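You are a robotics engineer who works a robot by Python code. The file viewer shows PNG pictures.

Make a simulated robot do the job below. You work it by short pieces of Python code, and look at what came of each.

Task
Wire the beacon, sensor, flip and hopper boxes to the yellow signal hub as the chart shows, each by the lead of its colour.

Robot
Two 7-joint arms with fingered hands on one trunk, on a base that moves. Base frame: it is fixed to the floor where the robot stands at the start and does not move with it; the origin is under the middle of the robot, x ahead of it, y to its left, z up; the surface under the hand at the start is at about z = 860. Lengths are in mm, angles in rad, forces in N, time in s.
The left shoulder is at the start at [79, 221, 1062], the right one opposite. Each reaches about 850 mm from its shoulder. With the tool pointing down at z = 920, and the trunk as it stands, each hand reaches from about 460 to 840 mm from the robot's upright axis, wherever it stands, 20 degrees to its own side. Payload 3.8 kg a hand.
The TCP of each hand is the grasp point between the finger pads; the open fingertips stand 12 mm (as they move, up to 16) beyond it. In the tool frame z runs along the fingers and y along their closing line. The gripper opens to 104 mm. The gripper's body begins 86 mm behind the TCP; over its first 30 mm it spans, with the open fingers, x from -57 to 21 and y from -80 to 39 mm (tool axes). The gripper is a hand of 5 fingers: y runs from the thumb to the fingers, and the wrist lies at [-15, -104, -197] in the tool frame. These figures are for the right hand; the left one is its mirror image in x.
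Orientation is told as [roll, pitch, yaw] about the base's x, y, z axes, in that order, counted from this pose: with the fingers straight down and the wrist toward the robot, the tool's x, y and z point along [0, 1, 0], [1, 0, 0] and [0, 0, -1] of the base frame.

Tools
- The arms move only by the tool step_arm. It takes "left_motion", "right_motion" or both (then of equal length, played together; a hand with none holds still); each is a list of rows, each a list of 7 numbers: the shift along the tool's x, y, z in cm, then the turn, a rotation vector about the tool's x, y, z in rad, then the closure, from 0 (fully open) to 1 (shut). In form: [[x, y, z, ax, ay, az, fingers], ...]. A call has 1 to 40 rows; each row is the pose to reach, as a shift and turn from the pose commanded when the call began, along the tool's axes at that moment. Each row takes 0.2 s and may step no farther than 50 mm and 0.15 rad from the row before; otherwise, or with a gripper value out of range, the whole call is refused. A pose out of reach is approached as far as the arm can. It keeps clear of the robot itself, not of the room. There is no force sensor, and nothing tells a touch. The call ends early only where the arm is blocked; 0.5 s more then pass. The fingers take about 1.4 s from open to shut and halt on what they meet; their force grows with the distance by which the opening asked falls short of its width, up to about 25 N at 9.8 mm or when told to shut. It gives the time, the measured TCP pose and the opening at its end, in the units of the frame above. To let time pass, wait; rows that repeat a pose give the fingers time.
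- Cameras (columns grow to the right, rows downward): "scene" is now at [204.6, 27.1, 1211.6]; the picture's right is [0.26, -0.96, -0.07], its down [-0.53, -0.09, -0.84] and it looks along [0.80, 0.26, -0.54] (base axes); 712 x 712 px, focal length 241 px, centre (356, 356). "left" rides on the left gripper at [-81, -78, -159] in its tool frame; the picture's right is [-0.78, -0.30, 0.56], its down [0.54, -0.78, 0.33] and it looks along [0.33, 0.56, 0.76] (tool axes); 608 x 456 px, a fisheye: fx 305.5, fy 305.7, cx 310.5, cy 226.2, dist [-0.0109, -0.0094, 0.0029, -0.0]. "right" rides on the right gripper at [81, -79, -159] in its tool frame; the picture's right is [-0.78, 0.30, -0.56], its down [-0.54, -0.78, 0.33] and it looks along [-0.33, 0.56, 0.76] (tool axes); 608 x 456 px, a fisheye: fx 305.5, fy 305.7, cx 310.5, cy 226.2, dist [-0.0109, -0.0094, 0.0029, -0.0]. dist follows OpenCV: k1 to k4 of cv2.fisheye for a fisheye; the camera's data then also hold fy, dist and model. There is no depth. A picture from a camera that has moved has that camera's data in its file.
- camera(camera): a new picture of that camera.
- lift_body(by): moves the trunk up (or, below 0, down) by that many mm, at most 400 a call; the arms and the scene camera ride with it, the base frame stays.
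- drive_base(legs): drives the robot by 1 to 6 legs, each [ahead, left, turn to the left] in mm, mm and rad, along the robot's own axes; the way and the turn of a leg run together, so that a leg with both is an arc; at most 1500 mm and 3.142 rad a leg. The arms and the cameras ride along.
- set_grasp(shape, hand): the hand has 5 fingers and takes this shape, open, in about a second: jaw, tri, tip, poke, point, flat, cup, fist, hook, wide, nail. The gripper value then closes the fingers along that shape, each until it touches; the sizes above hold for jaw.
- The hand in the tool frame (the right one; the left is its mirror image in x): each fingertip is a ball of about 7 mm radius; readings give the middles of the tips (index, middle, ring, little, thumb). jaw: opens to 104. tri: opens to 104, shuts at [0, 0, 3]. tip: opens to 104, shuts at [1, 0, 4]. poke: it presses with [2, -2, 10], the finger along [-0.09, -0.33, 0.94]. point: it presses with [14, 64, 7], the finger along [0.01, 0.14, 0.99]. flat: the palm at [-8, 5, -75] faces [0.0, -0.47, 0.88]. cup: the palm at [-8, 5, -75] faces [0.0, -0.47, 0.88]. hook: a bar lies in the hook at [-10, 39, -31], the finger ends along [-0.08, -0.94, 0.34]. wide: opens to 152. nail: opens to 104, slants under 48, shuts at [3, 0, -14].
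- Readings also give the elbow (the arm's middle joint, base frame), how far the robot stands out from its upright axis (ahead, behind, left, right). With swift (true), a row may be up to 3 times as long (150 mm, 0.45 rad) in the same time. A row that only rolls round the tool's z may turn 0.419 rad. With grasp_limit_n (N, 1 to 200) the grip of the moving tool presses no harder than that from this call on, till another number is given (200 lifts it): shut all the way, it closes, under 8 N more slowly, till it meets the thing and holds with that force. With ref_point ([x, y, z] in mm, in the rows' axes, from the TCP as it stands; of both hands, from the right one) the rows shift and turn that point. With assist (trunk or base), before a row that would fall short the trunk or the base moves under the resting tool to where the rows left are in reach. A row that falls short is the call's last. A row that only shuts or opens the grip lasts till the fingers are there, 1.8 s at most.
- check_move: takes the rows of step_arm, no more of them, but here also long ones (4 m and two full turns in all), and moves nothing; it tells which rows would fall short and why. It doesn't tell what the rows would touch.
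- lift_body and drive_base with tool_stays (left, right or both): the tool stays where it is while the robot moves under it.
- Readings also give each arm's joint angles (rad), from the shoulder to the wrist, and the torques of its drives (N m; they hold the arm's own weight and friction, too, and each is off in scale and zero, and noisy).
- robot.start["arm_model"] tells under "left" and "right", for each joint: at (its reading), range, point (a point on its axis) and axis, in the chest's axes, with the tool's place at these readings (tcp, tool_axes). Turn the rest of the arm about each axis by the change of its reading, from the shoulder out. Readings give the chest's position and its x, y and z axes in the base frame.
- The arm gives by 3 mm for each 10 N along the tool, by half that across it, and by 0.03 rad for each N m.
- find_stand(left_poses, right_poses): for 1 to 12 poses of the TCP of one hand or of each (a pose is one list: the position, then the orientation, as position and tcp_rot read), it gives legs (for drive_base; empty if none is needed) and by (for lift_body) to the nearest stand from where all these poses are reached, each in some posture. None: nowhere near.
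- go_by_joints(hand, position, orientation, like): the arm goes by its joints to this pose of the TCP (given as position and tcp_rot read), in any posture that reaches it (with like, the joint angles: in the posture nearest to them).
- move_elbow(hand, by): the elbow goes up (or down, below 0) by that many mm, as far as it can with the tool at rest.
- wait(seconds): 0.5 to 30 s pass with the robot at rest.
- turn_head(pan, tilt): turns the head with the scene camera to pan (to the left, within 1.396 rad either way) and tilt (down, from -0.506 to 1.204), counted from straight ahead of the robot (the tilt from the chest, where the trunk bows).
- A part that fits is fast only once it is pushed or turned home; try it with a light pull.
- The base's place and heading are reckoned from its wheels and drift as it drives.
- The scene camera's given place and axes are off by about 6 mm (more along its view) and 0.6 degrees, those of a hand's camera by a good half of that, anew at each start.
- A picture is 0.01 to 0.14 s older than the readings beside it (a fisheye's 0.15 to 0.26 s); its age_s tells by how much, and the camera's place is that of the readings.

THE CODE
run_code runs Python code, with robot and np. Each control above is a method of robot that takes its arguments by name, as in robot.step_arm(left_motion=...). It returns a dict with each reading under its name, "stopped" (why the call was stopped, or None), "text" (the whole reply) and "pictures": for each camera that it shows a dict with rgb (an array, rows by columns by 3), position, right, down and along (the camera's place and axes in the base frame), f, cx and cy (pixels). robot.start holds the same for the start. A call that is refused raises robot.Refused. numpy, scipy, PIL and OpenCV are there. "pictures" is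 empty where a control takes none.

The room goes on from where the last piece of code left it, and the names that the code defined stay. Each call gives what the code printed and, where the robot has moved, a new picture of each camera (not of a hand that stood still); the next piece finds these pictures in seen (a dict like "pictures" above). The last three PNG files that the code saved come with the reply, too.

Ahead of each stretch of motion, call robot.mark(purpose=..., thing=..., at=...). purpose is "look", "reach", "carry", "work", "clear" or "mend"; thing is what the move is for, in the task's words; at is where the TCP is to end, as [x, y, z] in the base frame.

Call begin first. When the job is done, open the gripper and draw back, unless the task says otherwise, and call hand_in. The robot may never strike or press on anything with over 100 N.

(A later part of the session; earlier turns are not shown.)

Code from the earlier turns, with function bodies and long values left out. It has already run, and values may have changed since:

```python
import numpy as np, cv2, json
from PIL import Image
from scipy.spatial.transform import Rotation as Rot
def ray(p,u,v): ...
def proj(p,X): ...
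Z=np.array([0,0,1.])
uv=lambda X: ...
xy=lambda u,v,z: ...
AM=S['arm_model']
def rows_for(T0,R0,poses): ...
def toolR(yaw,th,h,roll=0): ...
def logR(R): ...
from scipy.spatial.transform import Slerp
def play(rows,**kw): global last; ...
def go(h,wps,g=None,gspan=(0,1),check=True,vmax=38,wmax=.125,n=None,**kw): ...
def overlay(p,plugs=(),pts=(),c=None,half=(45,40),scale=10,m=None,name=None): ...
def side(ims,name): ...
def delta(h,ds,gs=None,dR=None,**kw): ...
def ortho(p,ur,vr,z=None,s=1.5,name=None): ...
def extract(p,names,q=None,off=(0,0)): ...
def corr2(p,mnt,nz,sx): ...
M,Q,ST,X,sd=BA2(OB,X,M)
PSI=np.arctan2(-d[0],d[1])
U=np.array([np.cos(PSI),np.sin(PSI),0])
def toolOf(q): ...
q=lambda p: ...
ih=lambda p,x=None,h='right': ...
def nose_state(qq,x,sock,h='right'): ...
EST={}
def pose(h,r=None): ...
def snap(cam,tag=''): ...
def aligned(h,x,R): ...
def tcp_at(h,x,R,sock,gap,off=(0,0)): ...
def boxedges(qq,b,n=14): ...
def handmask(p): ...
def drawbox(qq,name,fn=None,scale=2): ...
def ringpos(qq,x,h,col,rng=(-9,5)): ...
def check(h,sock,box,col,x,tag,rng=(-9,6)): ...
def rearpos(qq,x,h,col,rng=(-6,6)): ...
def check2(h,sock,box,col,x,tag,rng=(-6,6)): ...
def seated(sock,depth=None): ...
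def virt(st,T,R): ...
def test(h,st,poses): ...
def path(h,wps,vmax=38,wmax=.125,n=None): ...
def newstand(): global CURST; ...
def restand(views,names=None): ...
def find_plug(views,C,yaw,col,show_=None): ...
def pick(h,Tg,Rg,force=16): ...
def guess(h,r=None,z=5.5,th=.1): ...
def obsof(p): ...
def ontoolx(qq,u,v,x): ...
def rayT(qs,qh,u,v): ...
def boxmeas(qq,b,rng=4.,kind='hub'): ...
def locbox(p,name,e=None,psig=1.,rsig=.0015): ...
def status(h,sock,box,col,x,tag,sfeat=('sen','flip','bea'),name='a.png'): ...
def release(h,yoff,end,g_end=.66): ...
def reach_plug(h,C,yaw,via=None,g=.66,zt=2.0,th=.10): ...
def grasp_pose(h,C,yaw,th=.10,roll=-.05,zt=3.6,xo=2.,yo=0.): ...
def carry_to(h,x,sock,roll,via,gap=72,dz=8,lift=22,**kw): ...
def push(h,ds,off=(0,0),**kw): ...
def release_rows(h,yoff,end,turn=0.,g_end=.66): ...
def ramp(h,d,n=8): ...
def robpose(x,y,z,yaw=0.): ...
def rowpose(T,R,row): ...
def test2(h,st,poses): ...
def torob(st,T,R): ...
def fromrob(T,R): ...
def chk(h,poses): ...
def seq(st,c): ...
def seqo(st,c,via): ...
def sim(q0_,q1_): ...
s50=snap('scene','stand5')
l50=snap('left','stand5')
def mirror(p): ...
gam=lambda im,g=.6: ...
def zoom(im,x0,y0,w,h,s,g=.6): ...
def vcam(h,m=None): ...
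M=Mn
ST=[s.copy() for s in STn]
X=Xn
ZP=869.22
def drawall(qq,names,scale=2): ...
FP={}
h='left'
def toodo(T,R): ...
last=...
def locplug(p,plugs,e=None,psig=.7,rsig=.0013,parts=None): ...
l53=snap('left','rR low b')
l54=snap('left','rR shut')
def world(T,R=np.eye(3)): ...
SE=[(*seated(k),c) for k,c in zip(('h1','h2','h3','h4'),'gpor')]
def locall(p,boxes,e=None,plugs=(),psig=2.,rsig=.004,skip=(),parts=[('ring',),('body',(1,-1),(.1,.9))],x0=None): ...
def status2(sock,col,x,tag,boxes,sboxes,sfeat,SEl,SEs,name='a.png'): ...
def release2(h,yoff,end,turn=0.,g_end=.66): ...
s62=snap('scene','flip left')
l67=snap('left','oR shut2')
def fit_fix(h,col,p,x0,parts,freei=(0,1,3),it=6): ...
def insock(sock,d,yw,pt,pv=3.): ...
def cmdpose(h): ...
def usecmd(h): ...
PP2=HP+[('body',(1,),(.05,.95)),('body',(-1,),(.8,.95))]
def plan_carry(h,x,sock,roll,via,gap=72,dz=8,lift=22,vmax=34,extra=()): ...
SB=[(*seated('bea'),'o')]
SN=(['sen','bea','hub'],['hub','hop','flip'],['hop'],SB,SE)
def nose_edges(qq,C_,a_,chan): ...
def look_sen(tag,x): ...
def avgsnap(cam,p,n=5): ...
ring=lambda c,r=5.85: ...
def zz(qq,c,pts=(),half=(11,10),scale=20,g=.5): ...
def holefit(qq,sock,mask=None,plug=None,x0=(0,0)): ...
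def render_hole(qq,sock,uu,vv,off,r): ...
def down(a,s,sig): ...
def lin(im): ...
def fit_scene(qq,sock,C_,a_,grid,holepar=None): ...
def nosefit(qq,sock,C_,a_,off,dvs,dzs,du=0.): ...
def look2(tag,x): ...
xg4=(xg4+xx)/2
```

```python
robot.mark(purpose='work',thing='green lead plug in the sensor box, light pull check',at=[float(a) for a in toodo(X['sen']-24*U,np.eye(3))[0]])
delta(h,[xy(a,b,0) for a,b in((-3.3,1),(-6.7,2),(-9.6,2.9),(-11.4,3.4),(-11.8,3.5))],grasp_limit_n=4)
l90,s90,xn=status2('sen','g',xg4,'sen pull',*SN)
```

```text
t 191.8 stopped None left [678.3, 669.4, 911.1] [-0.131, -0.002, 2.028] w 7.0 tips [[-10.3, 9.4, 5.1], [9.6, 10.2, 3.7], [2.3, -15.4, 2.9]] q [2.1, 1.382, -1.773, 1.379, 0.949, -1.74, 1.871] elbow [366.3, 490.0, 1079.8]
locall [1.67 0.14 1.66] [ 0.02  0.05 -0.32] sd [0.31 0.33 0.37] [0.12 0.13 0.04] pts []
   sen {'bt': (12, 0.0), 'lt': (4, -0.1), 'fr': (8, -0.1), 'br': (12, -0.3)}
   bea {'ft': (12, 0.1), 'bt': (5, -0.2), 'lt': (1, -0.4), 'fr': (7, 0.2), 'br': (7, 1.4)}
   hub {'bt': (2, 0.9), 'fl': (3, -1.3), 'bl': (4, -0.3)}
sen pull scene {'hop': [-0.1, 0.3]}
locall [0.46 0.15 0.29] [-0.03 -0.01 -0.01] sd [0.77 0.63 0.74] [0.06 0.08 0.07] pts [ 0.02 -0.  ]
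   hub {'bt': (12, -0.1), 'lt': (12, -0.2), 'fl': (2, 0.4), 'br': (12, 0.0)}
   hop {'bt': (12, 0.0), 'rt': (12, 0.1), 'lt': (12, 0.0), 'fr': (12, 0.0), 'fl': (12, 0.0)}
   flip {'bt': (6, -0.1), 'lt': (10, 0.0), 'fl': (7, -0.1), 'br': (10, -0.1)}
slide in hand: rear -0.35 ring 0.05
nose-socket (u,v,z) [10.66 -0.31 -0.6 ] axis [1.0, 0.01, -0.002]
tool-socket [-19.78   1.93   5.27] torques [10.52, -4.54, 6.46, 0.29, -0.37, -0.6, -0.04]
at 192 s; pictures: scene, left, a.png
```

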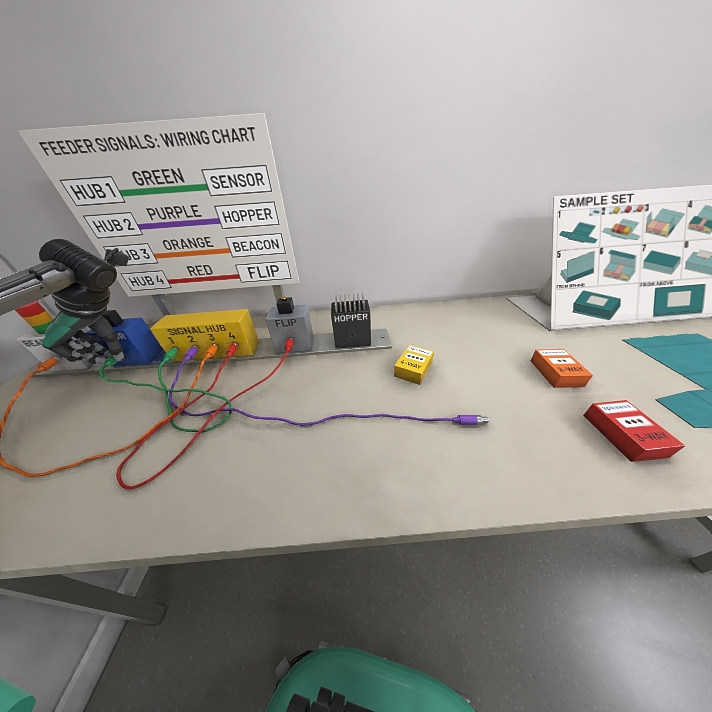

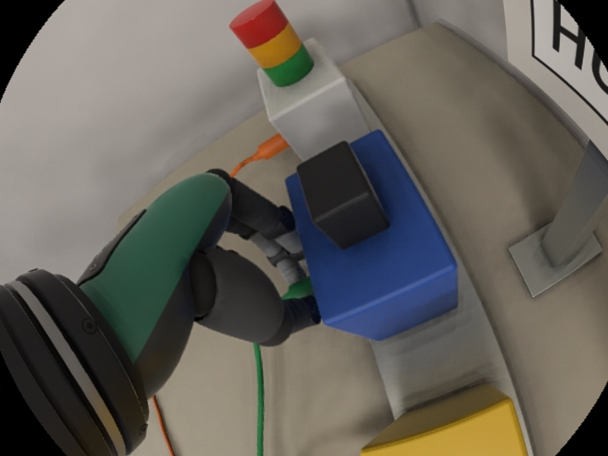

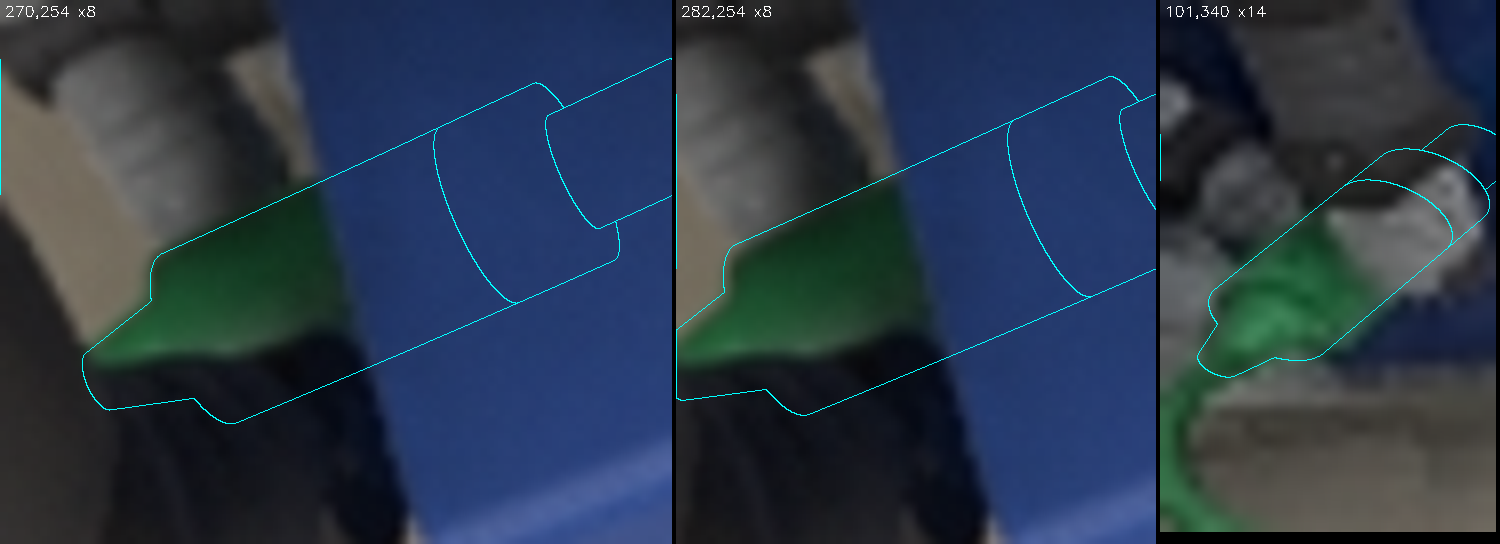

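```python
def release3(h,yoff,end,turn=0.,g_end=.66,fw=.5):
    T,R=pose(h);up=-R[:,2]*.5+Z*.5;sh=R[:,1]*yoff;e=xy(*end)
    ds=[sh*.7+fw*U,sh+fw*U,sh-1*U+5*up,sh-5*U+18*up,sh-15*U+34*up,sh+.55*(e-e[2]*Z)+(.5*e[2]+21)*Z,sh+.9*(e-e[2]*Z)+(.9*e[2]+5)*Z,sh+e]
    ts=[0,0,0,0,.08,.45,.85,1];gs=[.82,.74,.70,.67,g_end,g_end,g_end,g_end]
    return rows_for(T,R,[(T+d,Rot.from_euler('z',t*turn).as_matrix()@R,g) for d,t,g in zip(ds,ts,gs)])
T,R=pose(h);robot.mark(purpose='clear',thing='green lead plug in the sensor box',at=[float(a) for a in toodo(T+xy(-62,-20,58),R)[0]])
rows=release3(h,-2.4,(-62,-18,58),-.25);t=robot.check_move(left_motion=rows)['text'];print(t[:30]);assert 'every' in t;play({h:rows})
l91=snap('left','sen left');s91=snap('scene','sen left');v91=snap('right','sen left')
locall(l91,['sen','bea','hub'],None,SB+SE[:1],psig=2.5,rsig=.003);locall(s91,['hub','flip','hop'],extract(s91,['hop'],q=q(s91)),SE,psig=1.,rsig=.002)
side([gam(overlay(q(l91),[seated('sen')],half=(42,34),scale=8),.7),gam(overlay(q(s91),[seated('sen')],half=(22,19),scale=14),.7)],'a.png')
ortho(q(s91),(490,960),(-480,560),s=1.4,name='b.png');
```

```text
every row is in reach
left fin
t 194.7 stopped None left [628.2, 626.1, 970.4] [-0.123, 0.0, 1.781] w 32.3 tips [[-9.6, 24.8, 4.0], [8.8, 24.4, 3.6], [0.7, -25.3, 3.5]] q [2.201, 1.627, -1.642, 1.754, 0.922, -1.857, 1.637] elbow [295.2, 495.2, 1060.4]
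locall [2.2  1.68 0.72] [-0.01 -0.13  0.15] sd [0.64 0.41 0.42] [0.12 0.16 0.06] pts []
   sen {'bt': (12, -0.1), 'lt': (12, -0.1), 'fl': (3, 1.0), 'br': (12, -0.3)}
   bea {'bt': (9, -0.0), 'lt': (2, -0.2), 'fl': (10, -0.2), 'br': (12, -0.0)}
   hub {'bt': (3, 0.2), 'lt': (12, 0.0), 'fl': (12, -0.2)}
sen left scene {'hop': [-0.0, 0.3]}
locall [0.35 0.24 0.43] [-0.05 -0.02 -0.02] sd [0.76 0.63 0.78] [0.06 0.08 0.07] pts [-0.03  0.02]
   hub {'bt': (12, -0.1), 'lt': (12, -0.2), 'fl': (3, -0.1), 'br': (12, -0.0)}
   flip {'bt': (6, -0.2), 'lt': (10, 0.2), 'fl': (8, -0.2), 'br': (11, -0.1)}
   hop {'bt': (12, -0.0), 'rt': (12, 0.1), 'lt': (12, -0.0), 'fr': (12, 0.0), 'fl': (12, 0.0)}
at 195 s; pictures: scene, left, a.png, b.png
```

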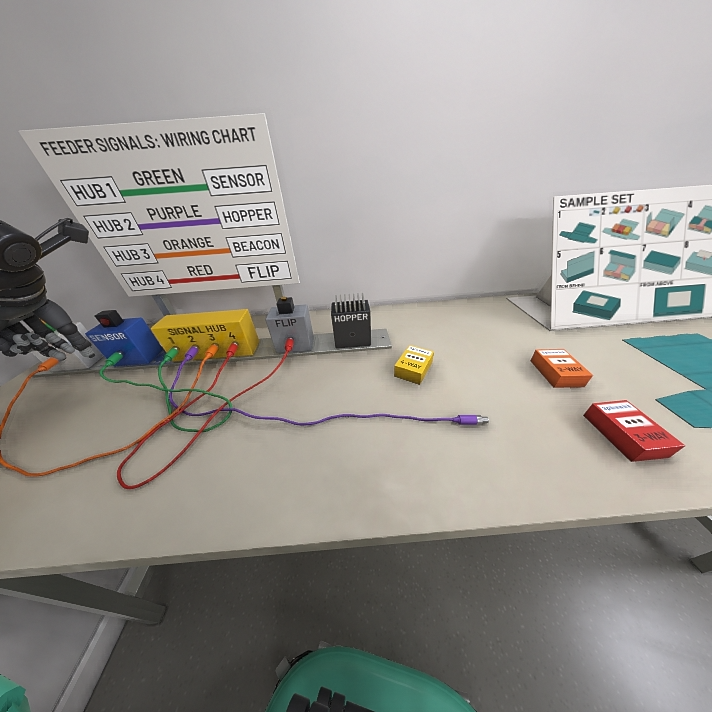

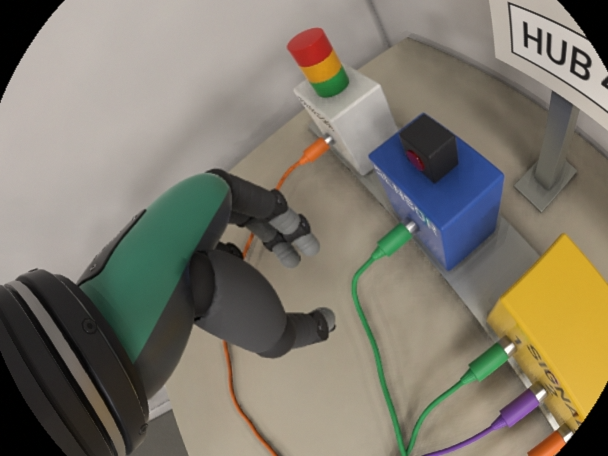

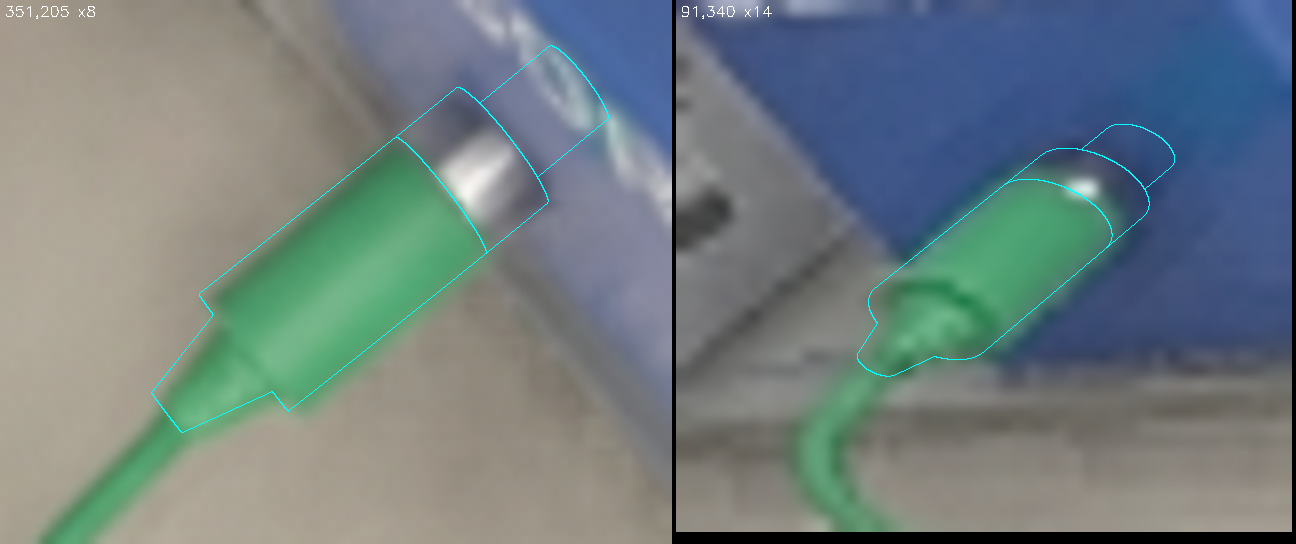

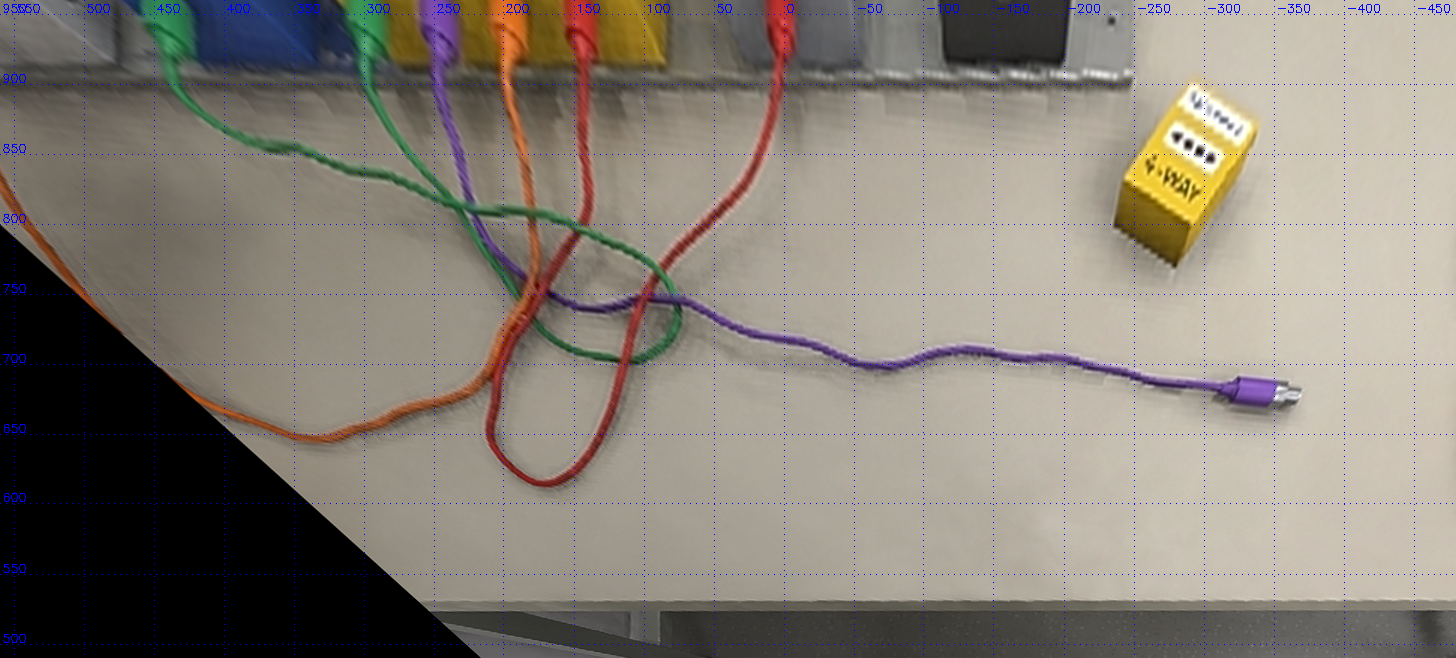

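```python
FP['p']=find_plug([s91],xy(675,-331,ZP),PSI-np.pi/2-.04,'p');find_plug([v91],*FP['p'],'p')
usecmd(h)
C,yw=FP['p'];Tg,Rg=grasp_pose(h,C,yw,zt=3.5,xo=2.5,yo=-.5)
robot.mark(purpose='reach',thing='purple lead, free plug',at=[float(a) for a in toodo(Tg,Rg)[0]])
T,R=pose(h);sl=Slerp([0,1],Rot.from_matrix([R,Rg]))
r=go(h,[(xy(800,170,975),sl(.3).as_matrix()),(xy(745,-100,985),sl(.68).as_matrix()),(Tg+xy(3,11,62),sl(.94).as_matrix()),(Tg+[0,0,26],Rg)],g=.66)
if r:
    l92=snap('left','pR low');s92=snap('scene','pR low');print('raw',uv(pose(h)[0]),'reading',uv(world(*pose(h,last))[0]),'aim',uv(Tg+[0,0,26]))
    C2,yw2=find_plug([l92],C-1.5*U,yw,'p','a.png')
```

```text
plug [ 675.84 -330.81  869.22] yaw-table -1.673 err 0.1
plug [ 675.34 -330.95  869.22] yaw-table -1.657 err 0.118
t 199.5 stopped None left [753.5, -48.8, 898.8] [-0.103, -0.049, 0.288] w 32.3 tips [[-9.6, 24.8, 4.0], [8.8, 24.4, 3.6], [0.7, -25.3, 3.5]] q [2.103, 0.248, -1.73, 1.925, 1.107, -1.511, 1.93] elbow [589.5, 272.7, 1139.2]
raw [ 674.3  -330.37  899.81] reading [ 676.18 -329.2   898.8 ] aim [ 676.59 -328.37  898.72]
plug [ 674.   -332.05  869.22] yaw-table -1.675 err 0.145
at 200 s; pictures: scene, left, a.png
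```

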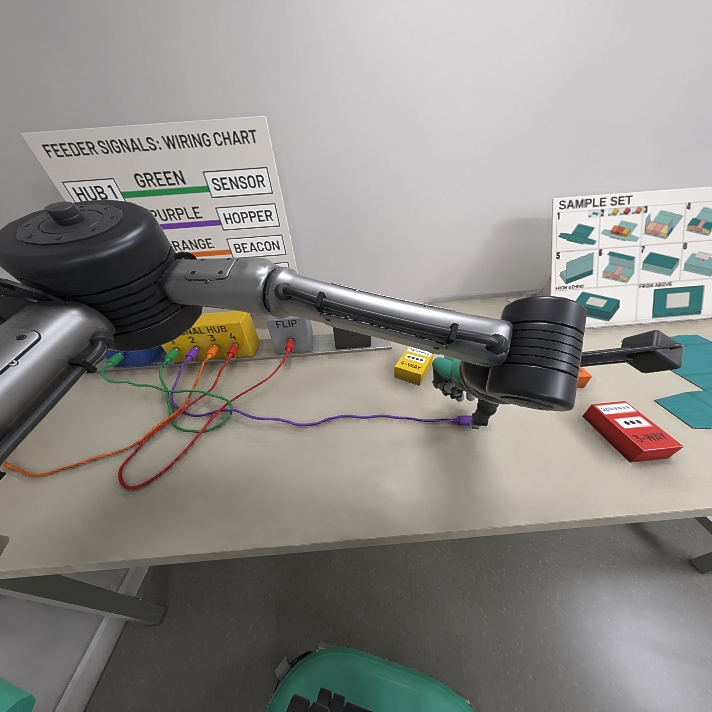

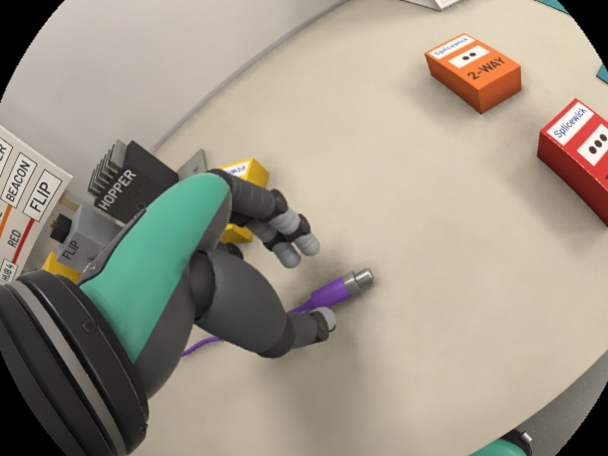

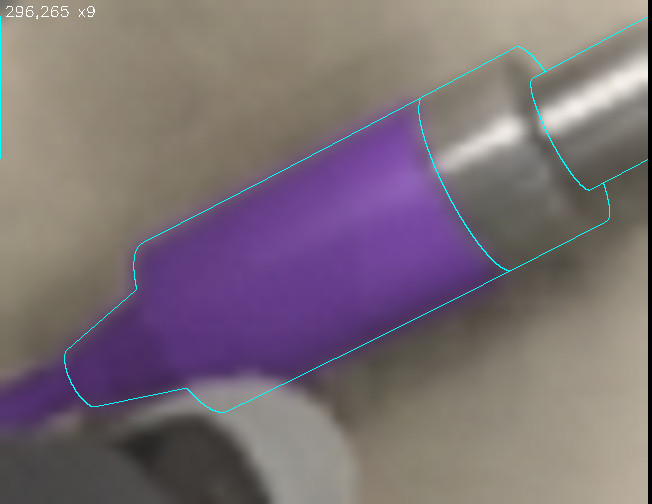

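```python
Q[id(l92)]=corr2(l92,M['left'],np.array([0,0,-.6,0,0,0]),ST[5]);EST[h]=(last,)+toolOf(q(l92))
C2,yw2=find_plug([l92],C2,yw2,'p');T,R=pose(h);Tg,Rg=grasp_pose(h,C2,yw2,zt=4.1,xo=2.7,yo=-.8);print(uv(T),uv(Tg),logR(Rg@R.T))
assert abs(T[2]-Tg[2]-25.8)<1 and np.linalg.norm((T-Tg)[:2])<4
pick(h,Tg,Rg)
l93=snap('left','pR shut');s93=snap('scene','pR shut');T,R=pose(h);print('raw',uv(T),'reading',uv(world(*pose(h,last))[0]),last['left_joint torques'])
x0=guess(h,z=4.4);print(x0,R.T@(C2-T))
def fitbest(col,p,z0,pt,y0,parts=None,xs=(-3,-2,-1),ys=(-.06,0.01,.06)):
    best=None
    for dx in xs:
        for yy in ys:
            o=fit_fix(h,col,p,np.r_[dx,y0,z0,yy,pt],parts or PP2,it=5)
            if best is None or o[1]<best[1]: best=o
    xx,e,rr,nm=best;print(xx.round(3),round(e,2),{k:rr[np.array(nm)==k].tolist() for k in dict.fromkeys(nm)});return xx
cands=[fitbest('p',l93,z0,pt,x0[1]-.3) for z0,pt in((4.4,.1),(3.2,.16))]
side([gam(overlay(q(l93),[ih(l93,xx,h)],c=(325,280),half=(48,36),scale=7),.8) for xx in cands],'a.png')
```

```text
plug [ 673.71 -332.2   869.22] yaw-table -1.676 err 0.144
[ 674.3  -330.37  899.21] [ 674.79 -329.59  873.32] [ 0.   -0.   -0.01]
t 202.0 stopped None left [752.9, -49.7, 873.3] [-0.093, -0.047, 0.279] w 6.9 tips [[-8.0, 10.0, 4.7], [9.4, 10.8, 4.3], [-0.4, -14.5, 2.3]] q [2.059, 0.239, -1.768, 1.923, 1.054, -1.491, 1.946] elbow [592.9, 271.8, 1127.4]
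raw [ 674.99 -329.79  872.62] reading [ 675.28 -329.81  873.3 ] [14.05, 1.28, 6.17, -1.0, -0.65, -0.29, -0.01]
[-2.   -2.05  4.4   0.    0.1 ] [-2.2  -1.16  3.57]
[-0.31 -2.44  4.4  -0.07  0.1 ] 0.96 {'nose': [-0.2, 0.0, 0.5, 1.0, -0.1, -0.1, 0.1, 0.0], 'nut': [-0.1, 0.0, -0.0, -0.1, 0.4, -0.0, 0.1, -0.0], 'tip': [0.0, -0.1, -0.1, -0.1, 0.3], 'ring': [0.6, 0.2, -0.1, -0.1, -0.2, -0.1, 0.1], 'body': [0.0, 0.0, 0.8, -1.0, -0.3, -0.1, -0.0, 0.4]}
[-0.35 -2.96  3.2  -0.04  0.16] 1.15 {'nose': [-0.2, 0.0, 0.5, 1.0, -0.1, -0.1, 0.1, 0.1], 'nut': [-0.1, 0.0, -0.0, -0.1, 0.4, -0.0, 0.1, 0.1], 'tip': [0.3, 0.3, 0.3, -0.0, 0.5], 'ring': [0.5, -0.1, -0.5, -0.5, -0.5, -0.3, -0.0], 'body': [-0.0, 0.0, 1.1, -0.9, -0.4, -0.2, -0.1, 0.4]}
at 202 s; pictures: scene, left, a.png
```

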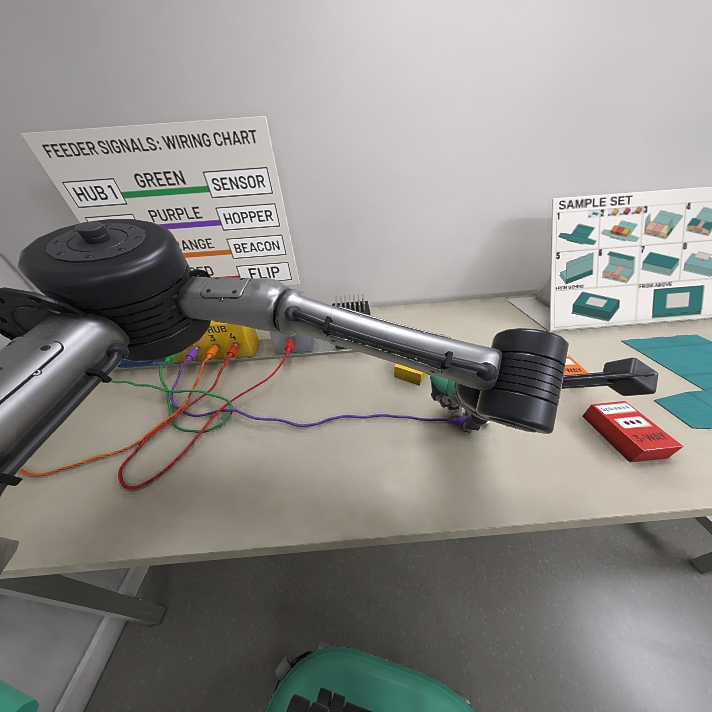

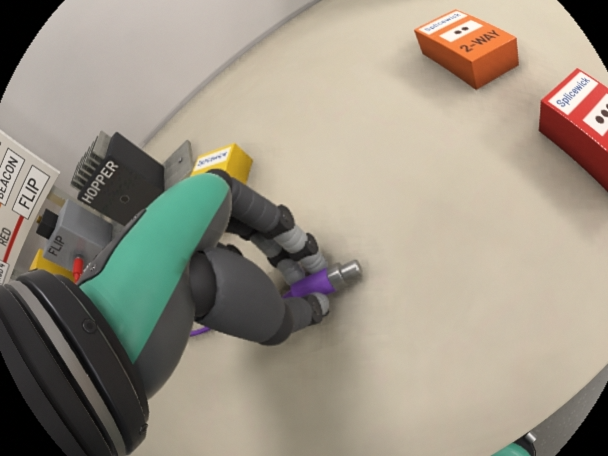

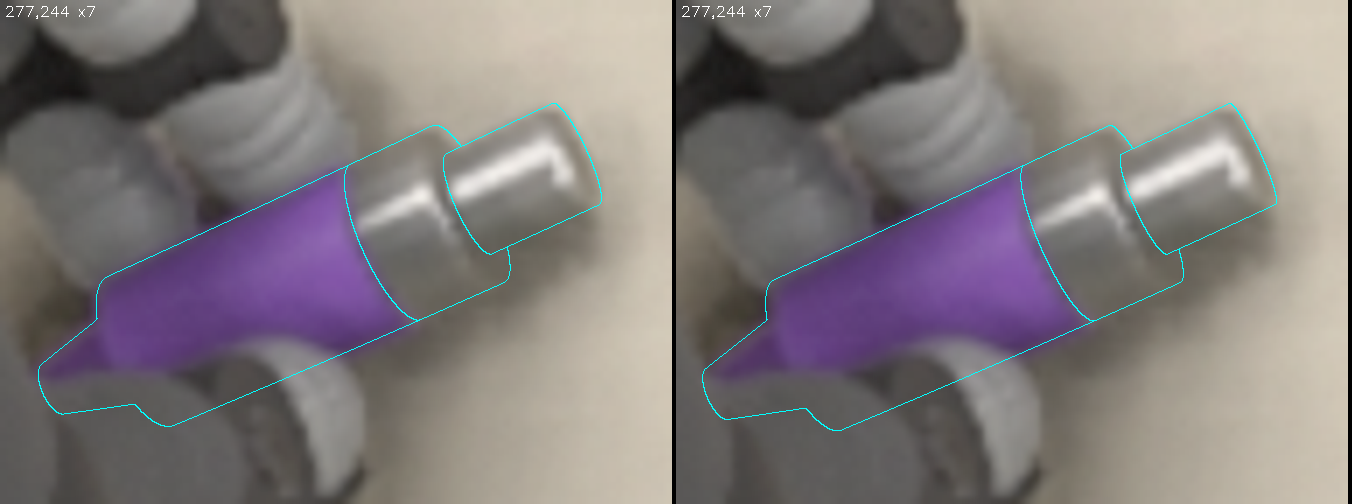

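```python
xp=cands[0].copy();xp[2]=4.1;usecmd(h)
viaP=[((690,-300,935),.18),((745,-215,945),.65),((785,-165,928),.95)]
for roll in(-.05,0,.05,.1,.15):
    rows,Ri,t=plan_carry(h,xp,'hop',roll,viaP,extra=(5,-30));print(roll,len(rows),t[:220])
print([ (j['range']) for j in AM['left']] if isinstance(AM['left'],list) else AM['left']['range'])
```

```text
-0.05 19 every row is in reach
0 19 every row is in reach
0.05 19 every row is in reach
0.1 19 every row is in reach
0.15 19 every row is in reach
[[-1.15192, 2.96706], [-0.40143, 2.56563], [-2.56563, 2.56563], [0.03491, 2.51327], [-2.86234, 2.86234], [-2.00713, 2.00713], [-3.00197, 3.00197]]
at 202 s; pictures: scene
```

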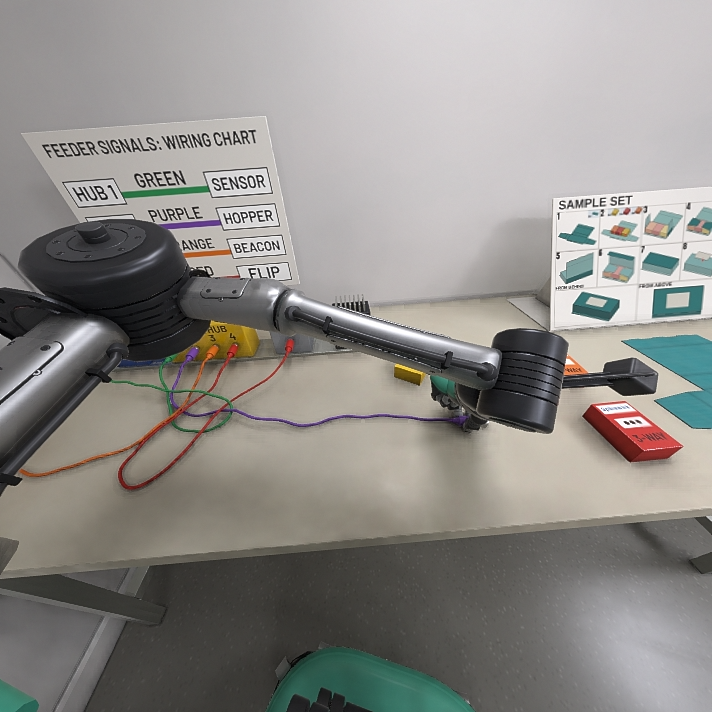

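```python
xt=xp.copy();xt[3]-=.08
print(plan_carry(h,xt,'hop',.05,viaP,extra=(5,-30))[2][:150])
rows,Ri,t=plan_carry(h,xp,'hop',.05,viaP,dz=5);print(t)
robot.mark(purpose='carry',thing='purple lead, free plug, to the hopper box',at=[float(a) for a in toodo(X['hop']-33*U,np.eye(3))[0]])
play({h:rows})
l94=snap('left','hop 72');s94=snap('scene','hop 72');print(last['left_joint torques'])
```

```text
every row is in reach
every row is in reach
t 206.0 stopped None left [798.0, 157.5, 915.0] [-0.098, 0.049, 2.027] w 6.6 tips [[-8.0, 10.0, 4.7], [9.4, 10.8, 4.3], [-0.4, -14.5, 2.3]] q [2.339, 0.234, -2.133, 1.382, 1.913, -1.847, 2.873] elbow [571.7, 272.4, 1185.4]
[16.95, 0.0, 5.3, -3.06, -0.29, -0.66, 0.07]
at 206 s; pictures: scene, left
```

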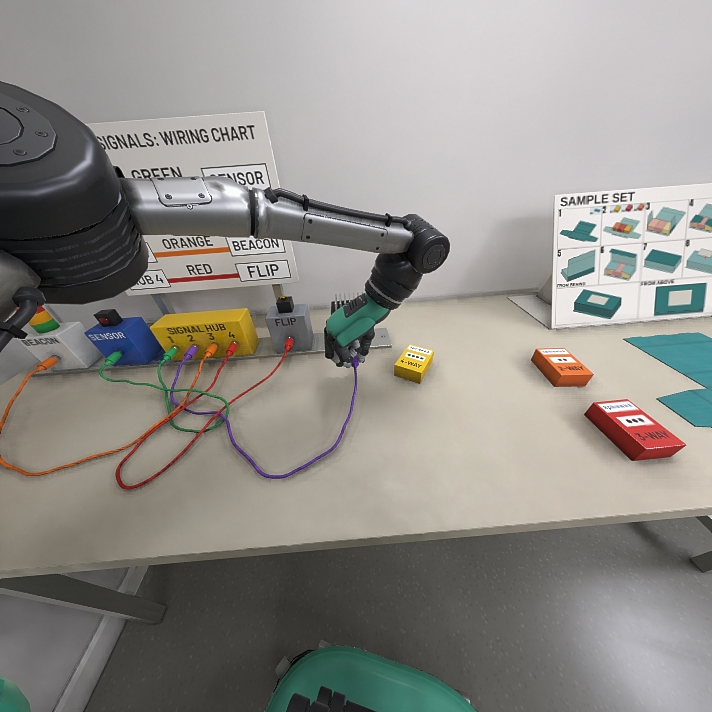

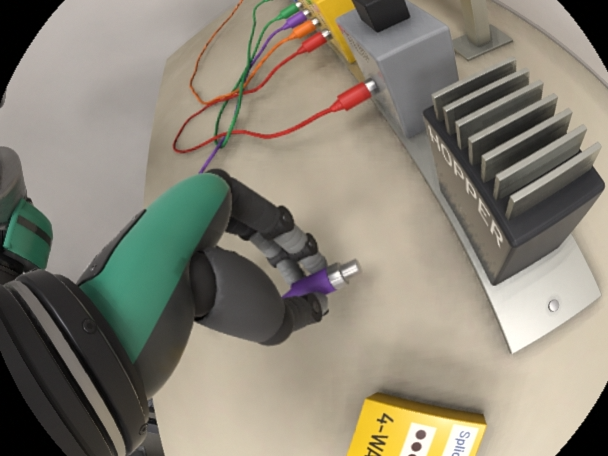

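```python
print('aim',uv(tcp_at(h,xp,Ri,'hop',72)+[0,0,5]),'reading',uv(world(*pose(h,last))[0]),'cam raw',uv(toolOf(q(l94))[0]))
la=avgsnap('left',l94,4);l94['rgb']=la['rgb']
locall(l94,['hop','flip','hub'],None,SE[3:],psig=2.5,rsig=.004,skip=[('hop','bt'),('hop','lt')])
sv=avgsnap('scene',s94,5);s94['rgb']=sv['rgb']
locall(s94,['hub','sen','flip'],None,SE,psig=1.,rsig=.002)
T,R=pose(h);print(uv(T),logR(R@Ri.T))
cands=[fitbest('p',l94,z0,pt,-2.6+.5*(z0-4.2),xs=(-1,0,1),ys=(-.07,-.02)) for z0,pt in((4.1,.1),(5.5,.1),(4.1,.15))]
for xx in cands: nose_state(q(l94),xx,'hop',h)
Image.fromarray(np.vstack([np.hstack([gam(overlay(q(p),[ih(l94,xx,h)],c=proj(q(p),ih(l94,cands[0],h)[0]+k*ih(l94,cands[0],h)[1]),half=hf,scale=sc),.65) for xx in cands]) for p,hf,sc,k in((l94,(48,30),5,8),(s94,(12,16),20,0))])).save('a.png')
side([drawall(q(l94),['hub','flip','hop'],3)[0:1000,900:],gam(overlay(q(l94),c=proj(q(l94),X['hop']),pts=ring(X['hop'])[::3],half=(20,25),scale=14),.5)],'b.png')
```

```text
aim [ 796.53 -154.95  914.73] reading [ 795.57 -155.17  915.  ] cam raw [ 795.47 -155.36  915.12]
locall [-1.32  0.44 -0.29] [ 0.04 -0.49 -0.56] sd [0.84 0.65 0.91] [0.23 0.25 0.1 ] pts []
   hop {'fl': (12, -0.3), 'br': (12, 0.1)}
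   flip {'bt': (3, -0.1), 'lt': (4, -0.2), 'fl': (11, 0.0), 'br': (5, -0.2)}
   hub {'fl': (2, -1.4)}
locall [ 0.65 -0.12  0.44] [-0.07 -0.02  0.07] sd [1.03 0.6  0.87] [0.06 0.09 0.08] pts []
   hub {'bt': (12, -0.1), 'lt': (11, -0.2), 'fl': (2, 0.3), 'br': (12, 0.1)}
   sen {'bt': (8, -0.0), 'lt': (11, -0.1), 'fl': (12, 0.1), 'br': (12, -0.2)}
   flip {'bt': (6, -0.0), 'lt': (7, 0.1), 'fl': (6, -0.2), 'br': (10, -0.0)}
[ 796.24 -154.13  914.28] [ 0.01 -0.01 -0.01]
[-0.36 -2.48  4.1  -0.06  0.1 ] 0.78 {'nose': [0.3, 0.0, 0.1, 0.0, 0.1, -0.2, -0.1, -0.1], 'nut': [-0.4, -0.3, -0.1, 0.2, 0.2, 0.2, 0.2, 0.2], 'tip': [-0.1, -0.1, -0.2, -0.2, -0.2], 'ring': [0.5, 0.1, 0.0, 0.2, 0.1, -0.1, 0.1], 'body': [-0.0, 0.0, 0.7, -0.8, -0.4, -0.3, 0.1, 0.4]}
[ 0.16 -1.7   5.5  -0.07  0.1 ] 0.77 {'nose': [0.2, 0.0, 0.0, 0.0, 0.1, -0.2, -0.0, -0.0], 'nut': [-0.5, -0.4, -0.2, 0.2, 0.2, 0.3, 0.2, 0.2], 'tip': [0.0, 0.0, 0.0, -0.1, -0.1], 'ring': [0.4, 0.0, -0.1, 0.0, 0.0, -0.2, 0.0], 'body': [-0.0, 0.0, 0.4, -1.0, -0.5, -0.3, 0.1, 0.4]}
[-0.   -2.28  4.1  -0.05  0.15] 0.87 {'nose': [0.3, 0.1, 0.1, 0.0, 0.1, -0.2, 0.0, 0.0], 'nut': [-0.5, -0.4, -0.2, 0.1, 0.2, 0.2, 0.2, 0.2], 'tip': [0.2, 0.3, 0.3, 0.2, 0.1], 'ring': [0.3, -0.1, -0.3, -0.2, -0.3, -0.3, -0.0], 'body': [-0.0, -0.1, 0.8, -0.9, -0.4, -0.5, -0.0, 0.3]}
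nose-socket (u,v,z) [-72.23   0.62   4.86] axis [1.0, -0.005, 0.009]
nose-socket (u,v,z) [-72.64   1.18   3.38] axis [1.0, -0.009, 0.01]
nose-socket (u,v,z) [-72.62   1.18   3.2 ] axis [0.999, 0.007, -0.041]
at 206 s; pictures: a.png, b.png
```

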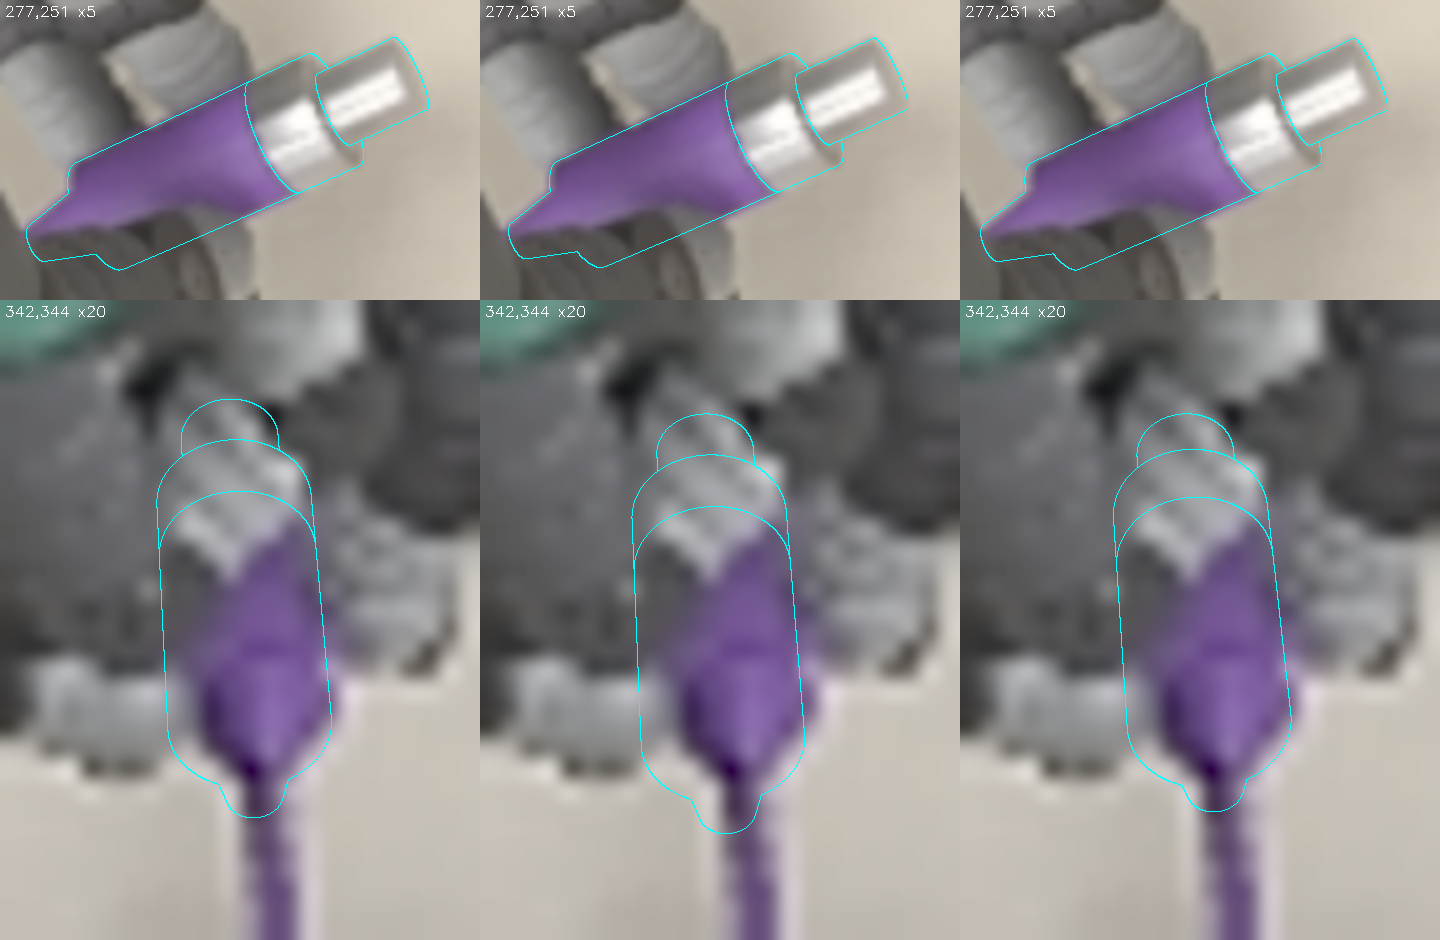

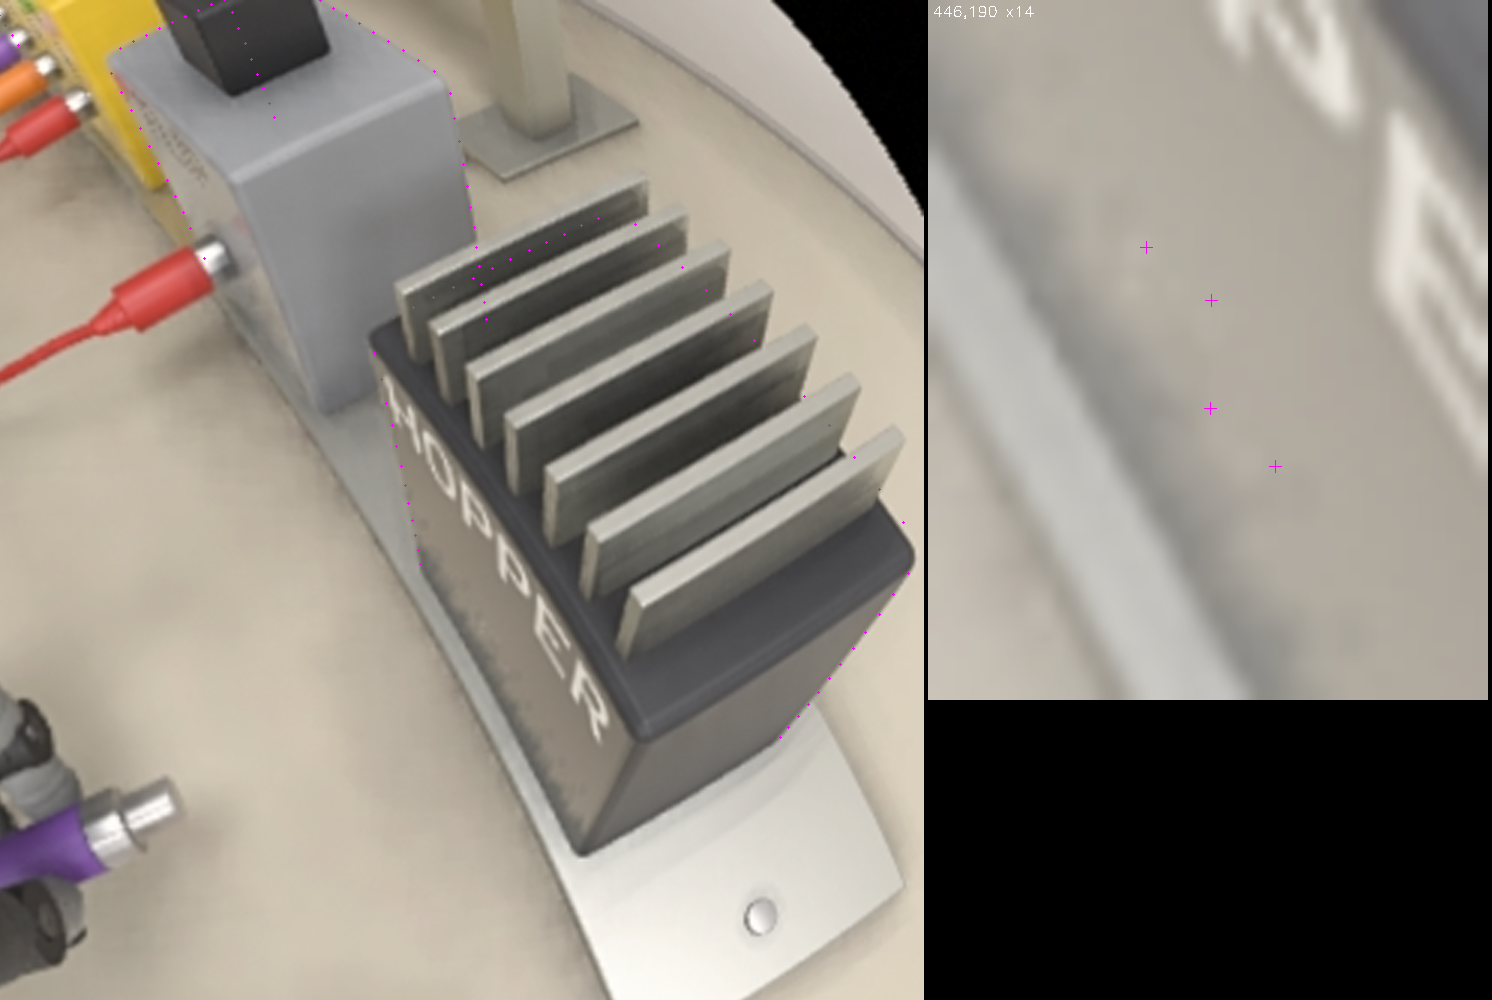

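```python
def onplane(qq,c,z):
    o,d=ray(qq,*c);return o+d*(z-o[2])/d[2]
g0=onplane(q(l94),(553,305),866);print(uv(g0))
vsel=[l94,l50,l53,l54,l67,s50,s62,s91]
Image.fromarray(np.vstack([np.hstack([gam(overlay(q(p),pts=[g0],half=(18,18),scale=10),.8) for p in vsel[k:k+4]]) for k in(0,4)])).save('a.png')
xx=cands[0]
for rs in(.0007,.0015):
    locall(l94,['hop','flip'],None,[(*seated('flip'),'r')]+SE[3:],psig=3,rsig=rs,skip=[('hop','bt'),('hop','lt')],parts=[('ring',)]);print(uv(pose(h)[0]));nose_state(q(l94),xx,'hop',h)
```

```text
[ 936.93 -231.7   866.  ]
locall [0.5  0.44 0.07] [-0.01 -0.02 -0.42] sd [0.39 0.2  0.36] [0.04 0.04 0.1 ] pts []
   hop {'fl': (12, -0.3), 'br': (12, 0.1)}
   flip {'bt': (2, 0.0), 'lt': (4, -0.0), 'fl': (10, -0.0), 'br': (8, -0.2)}
[ 796.51 -154.45  915.17]
nose-socket (u,v,z) [-71.99   0.39   5.47] axis [1.0, -0.002, 0.001]
locall [0.26 0.53 0.14] [-0.04 -0.09 -0.43] sd [0.63 0.29 0.46] [0.08 0.16 0.1 ] pts []
   hop {'fl': (12, -0.3), 'br': (12, 0.1)}
   flip {'bt': (2, 0.0), 'lt': (4, -0.0), 'fl': (10, -0.0), 'br': (7, -0.2)}
[ 796.48 -154.43  915.11]
nose-socket (u,v,z) [-72.01   0.39   5.46] axis [1.0, -0.003, 0.002]
at 206 s; pictures: a.png
```

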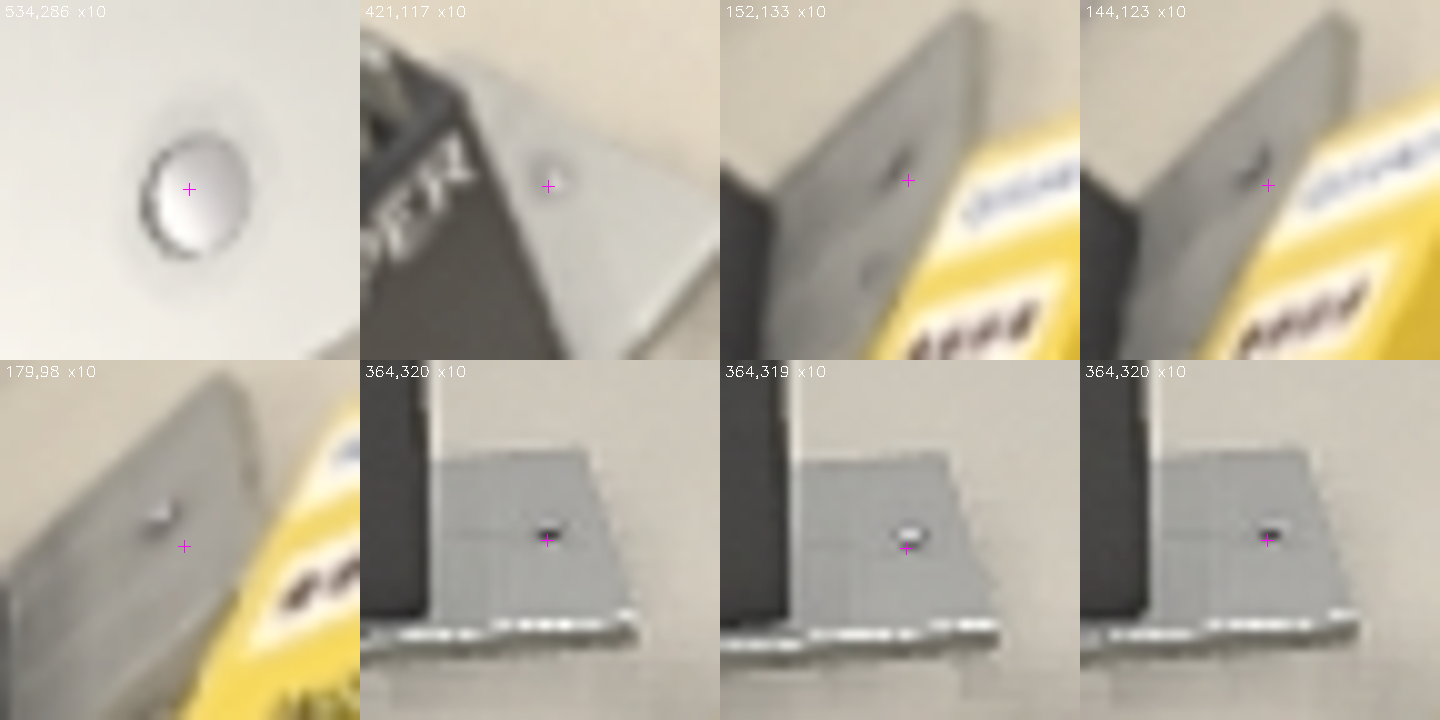

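```python
xp2=cands[0].copy();Ri=aligned(h,xp2,toolR(PSI+np.pi/2,.10,'left',.05));Ri=Rot.from_euler('z',.01).as_matrix()@Ri;print(logR(Ri@pose(h)[1].T))
go(h,[(tcp_at(h,xp2,Ri,'hop',38,(.4,-.3)),Ri),(tcp_at(h,xp2,Ri,'hop',7,(.4,-.3)),Ri)],vmax=22)
l95=snap('left','hop 7');s95=snap('scene','hop 7');l95['rgb']=avgsnap('left',l95,3)['rgb'];s95['rgb']=avgsnap('scene',s95,5)['rgb']
print('reading',uv(world(*pose(h,last))[0]),'cam raw',uv(toolOf(q(l95))[0]),last['left_joint torques'])
HS=[('hop','bt'),('hop','lt')];SF=[(*seated('flip'),'r')]
locall(l95,['hop','flip'],None,SF,psig=2.5,rsig=.002,skip=HS,parts=[('ring',)]);print(uv(pose(h)[0]));nose_state(q(l95),xp2,'hop',h)
locall(s95,['hub','sen','flip'],None,SE,psig=1.,rsig=.002)
side([gam(overlay(q(l95),[ih(l95,xp2,h)],half=(50,40),scale=7),.7),gam(overlay(q(s95),[ih(l95,xp2,h)],pts=[X['hop']],half=(24,22),scale=14),.6)],'a.png')
Image.fromarray(drawall(q(l95),['hub','flip','hop'],3)[0:1368,600:]).save('b.png')
```

```text
[-0.    0.    0.01]
t 207.4 stopped None left [859.1, 182.8, 908.6] [-0.094, 0.048, 2.043] w 6.8 tips [[-8.2, 10.2, 4.0], [9.4, 10.8, 4.3], [1.0, -13.7, 2.2]] q [2.236, 0.129, -2.176, 1.035, 1.854, -1.85, 2.658] elbow [590.8, 242.9, 1160.2]
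reading [ 861.7  -154.93  908.6 ] cam raw [ 860.88 -155.25  908.73] [19.55, 1.01, 4.06, -2.9, -0.47, -0.49, 0.04]
locall [1.14 1.52 1.27] [-0.01  0.03 -0.07] sd [0.28 0.29 0.42] [0.1  0.1  0.06] pts []
   hop {'ft': (6, -0.1), 'fr': (12, 0.1), 'br': (12, -0.1)}
   flip {'ft': (9, -0.1), 'bt': (4, 0.8), 'lt': (12, 0.3), 'fr': (8, 0.2), 'br': (10, -0.1)}
[ 862.02 -153.68  910.03]
nose-socket (u,v,z) [-6.44  1.77  0.2 ] axis [1.0, 0.016, -0.003]
locall [0.8  0.42 1.17] [-0.24 -0.02  0.1 ] sd [1.07 0.81 1.61] [0.12 0.14 0.09] pts []
   hub {'bt': (8, -0.0), 'fl': (1, 0.8), 'br': (12, 0.1)}
   sen {'bt': (10, -1.0), 'lt': (8, -1.1), 'fl': (6, 0.2), 'br': (8, -0.1)}
   flip {'bt': (5, -0.2), 'lt': (6, -0.0), 'fl': (5, -0.2), 'br': (12, 0.0)}
at 207 s; pictures: scene, left, a.png, b.png
```

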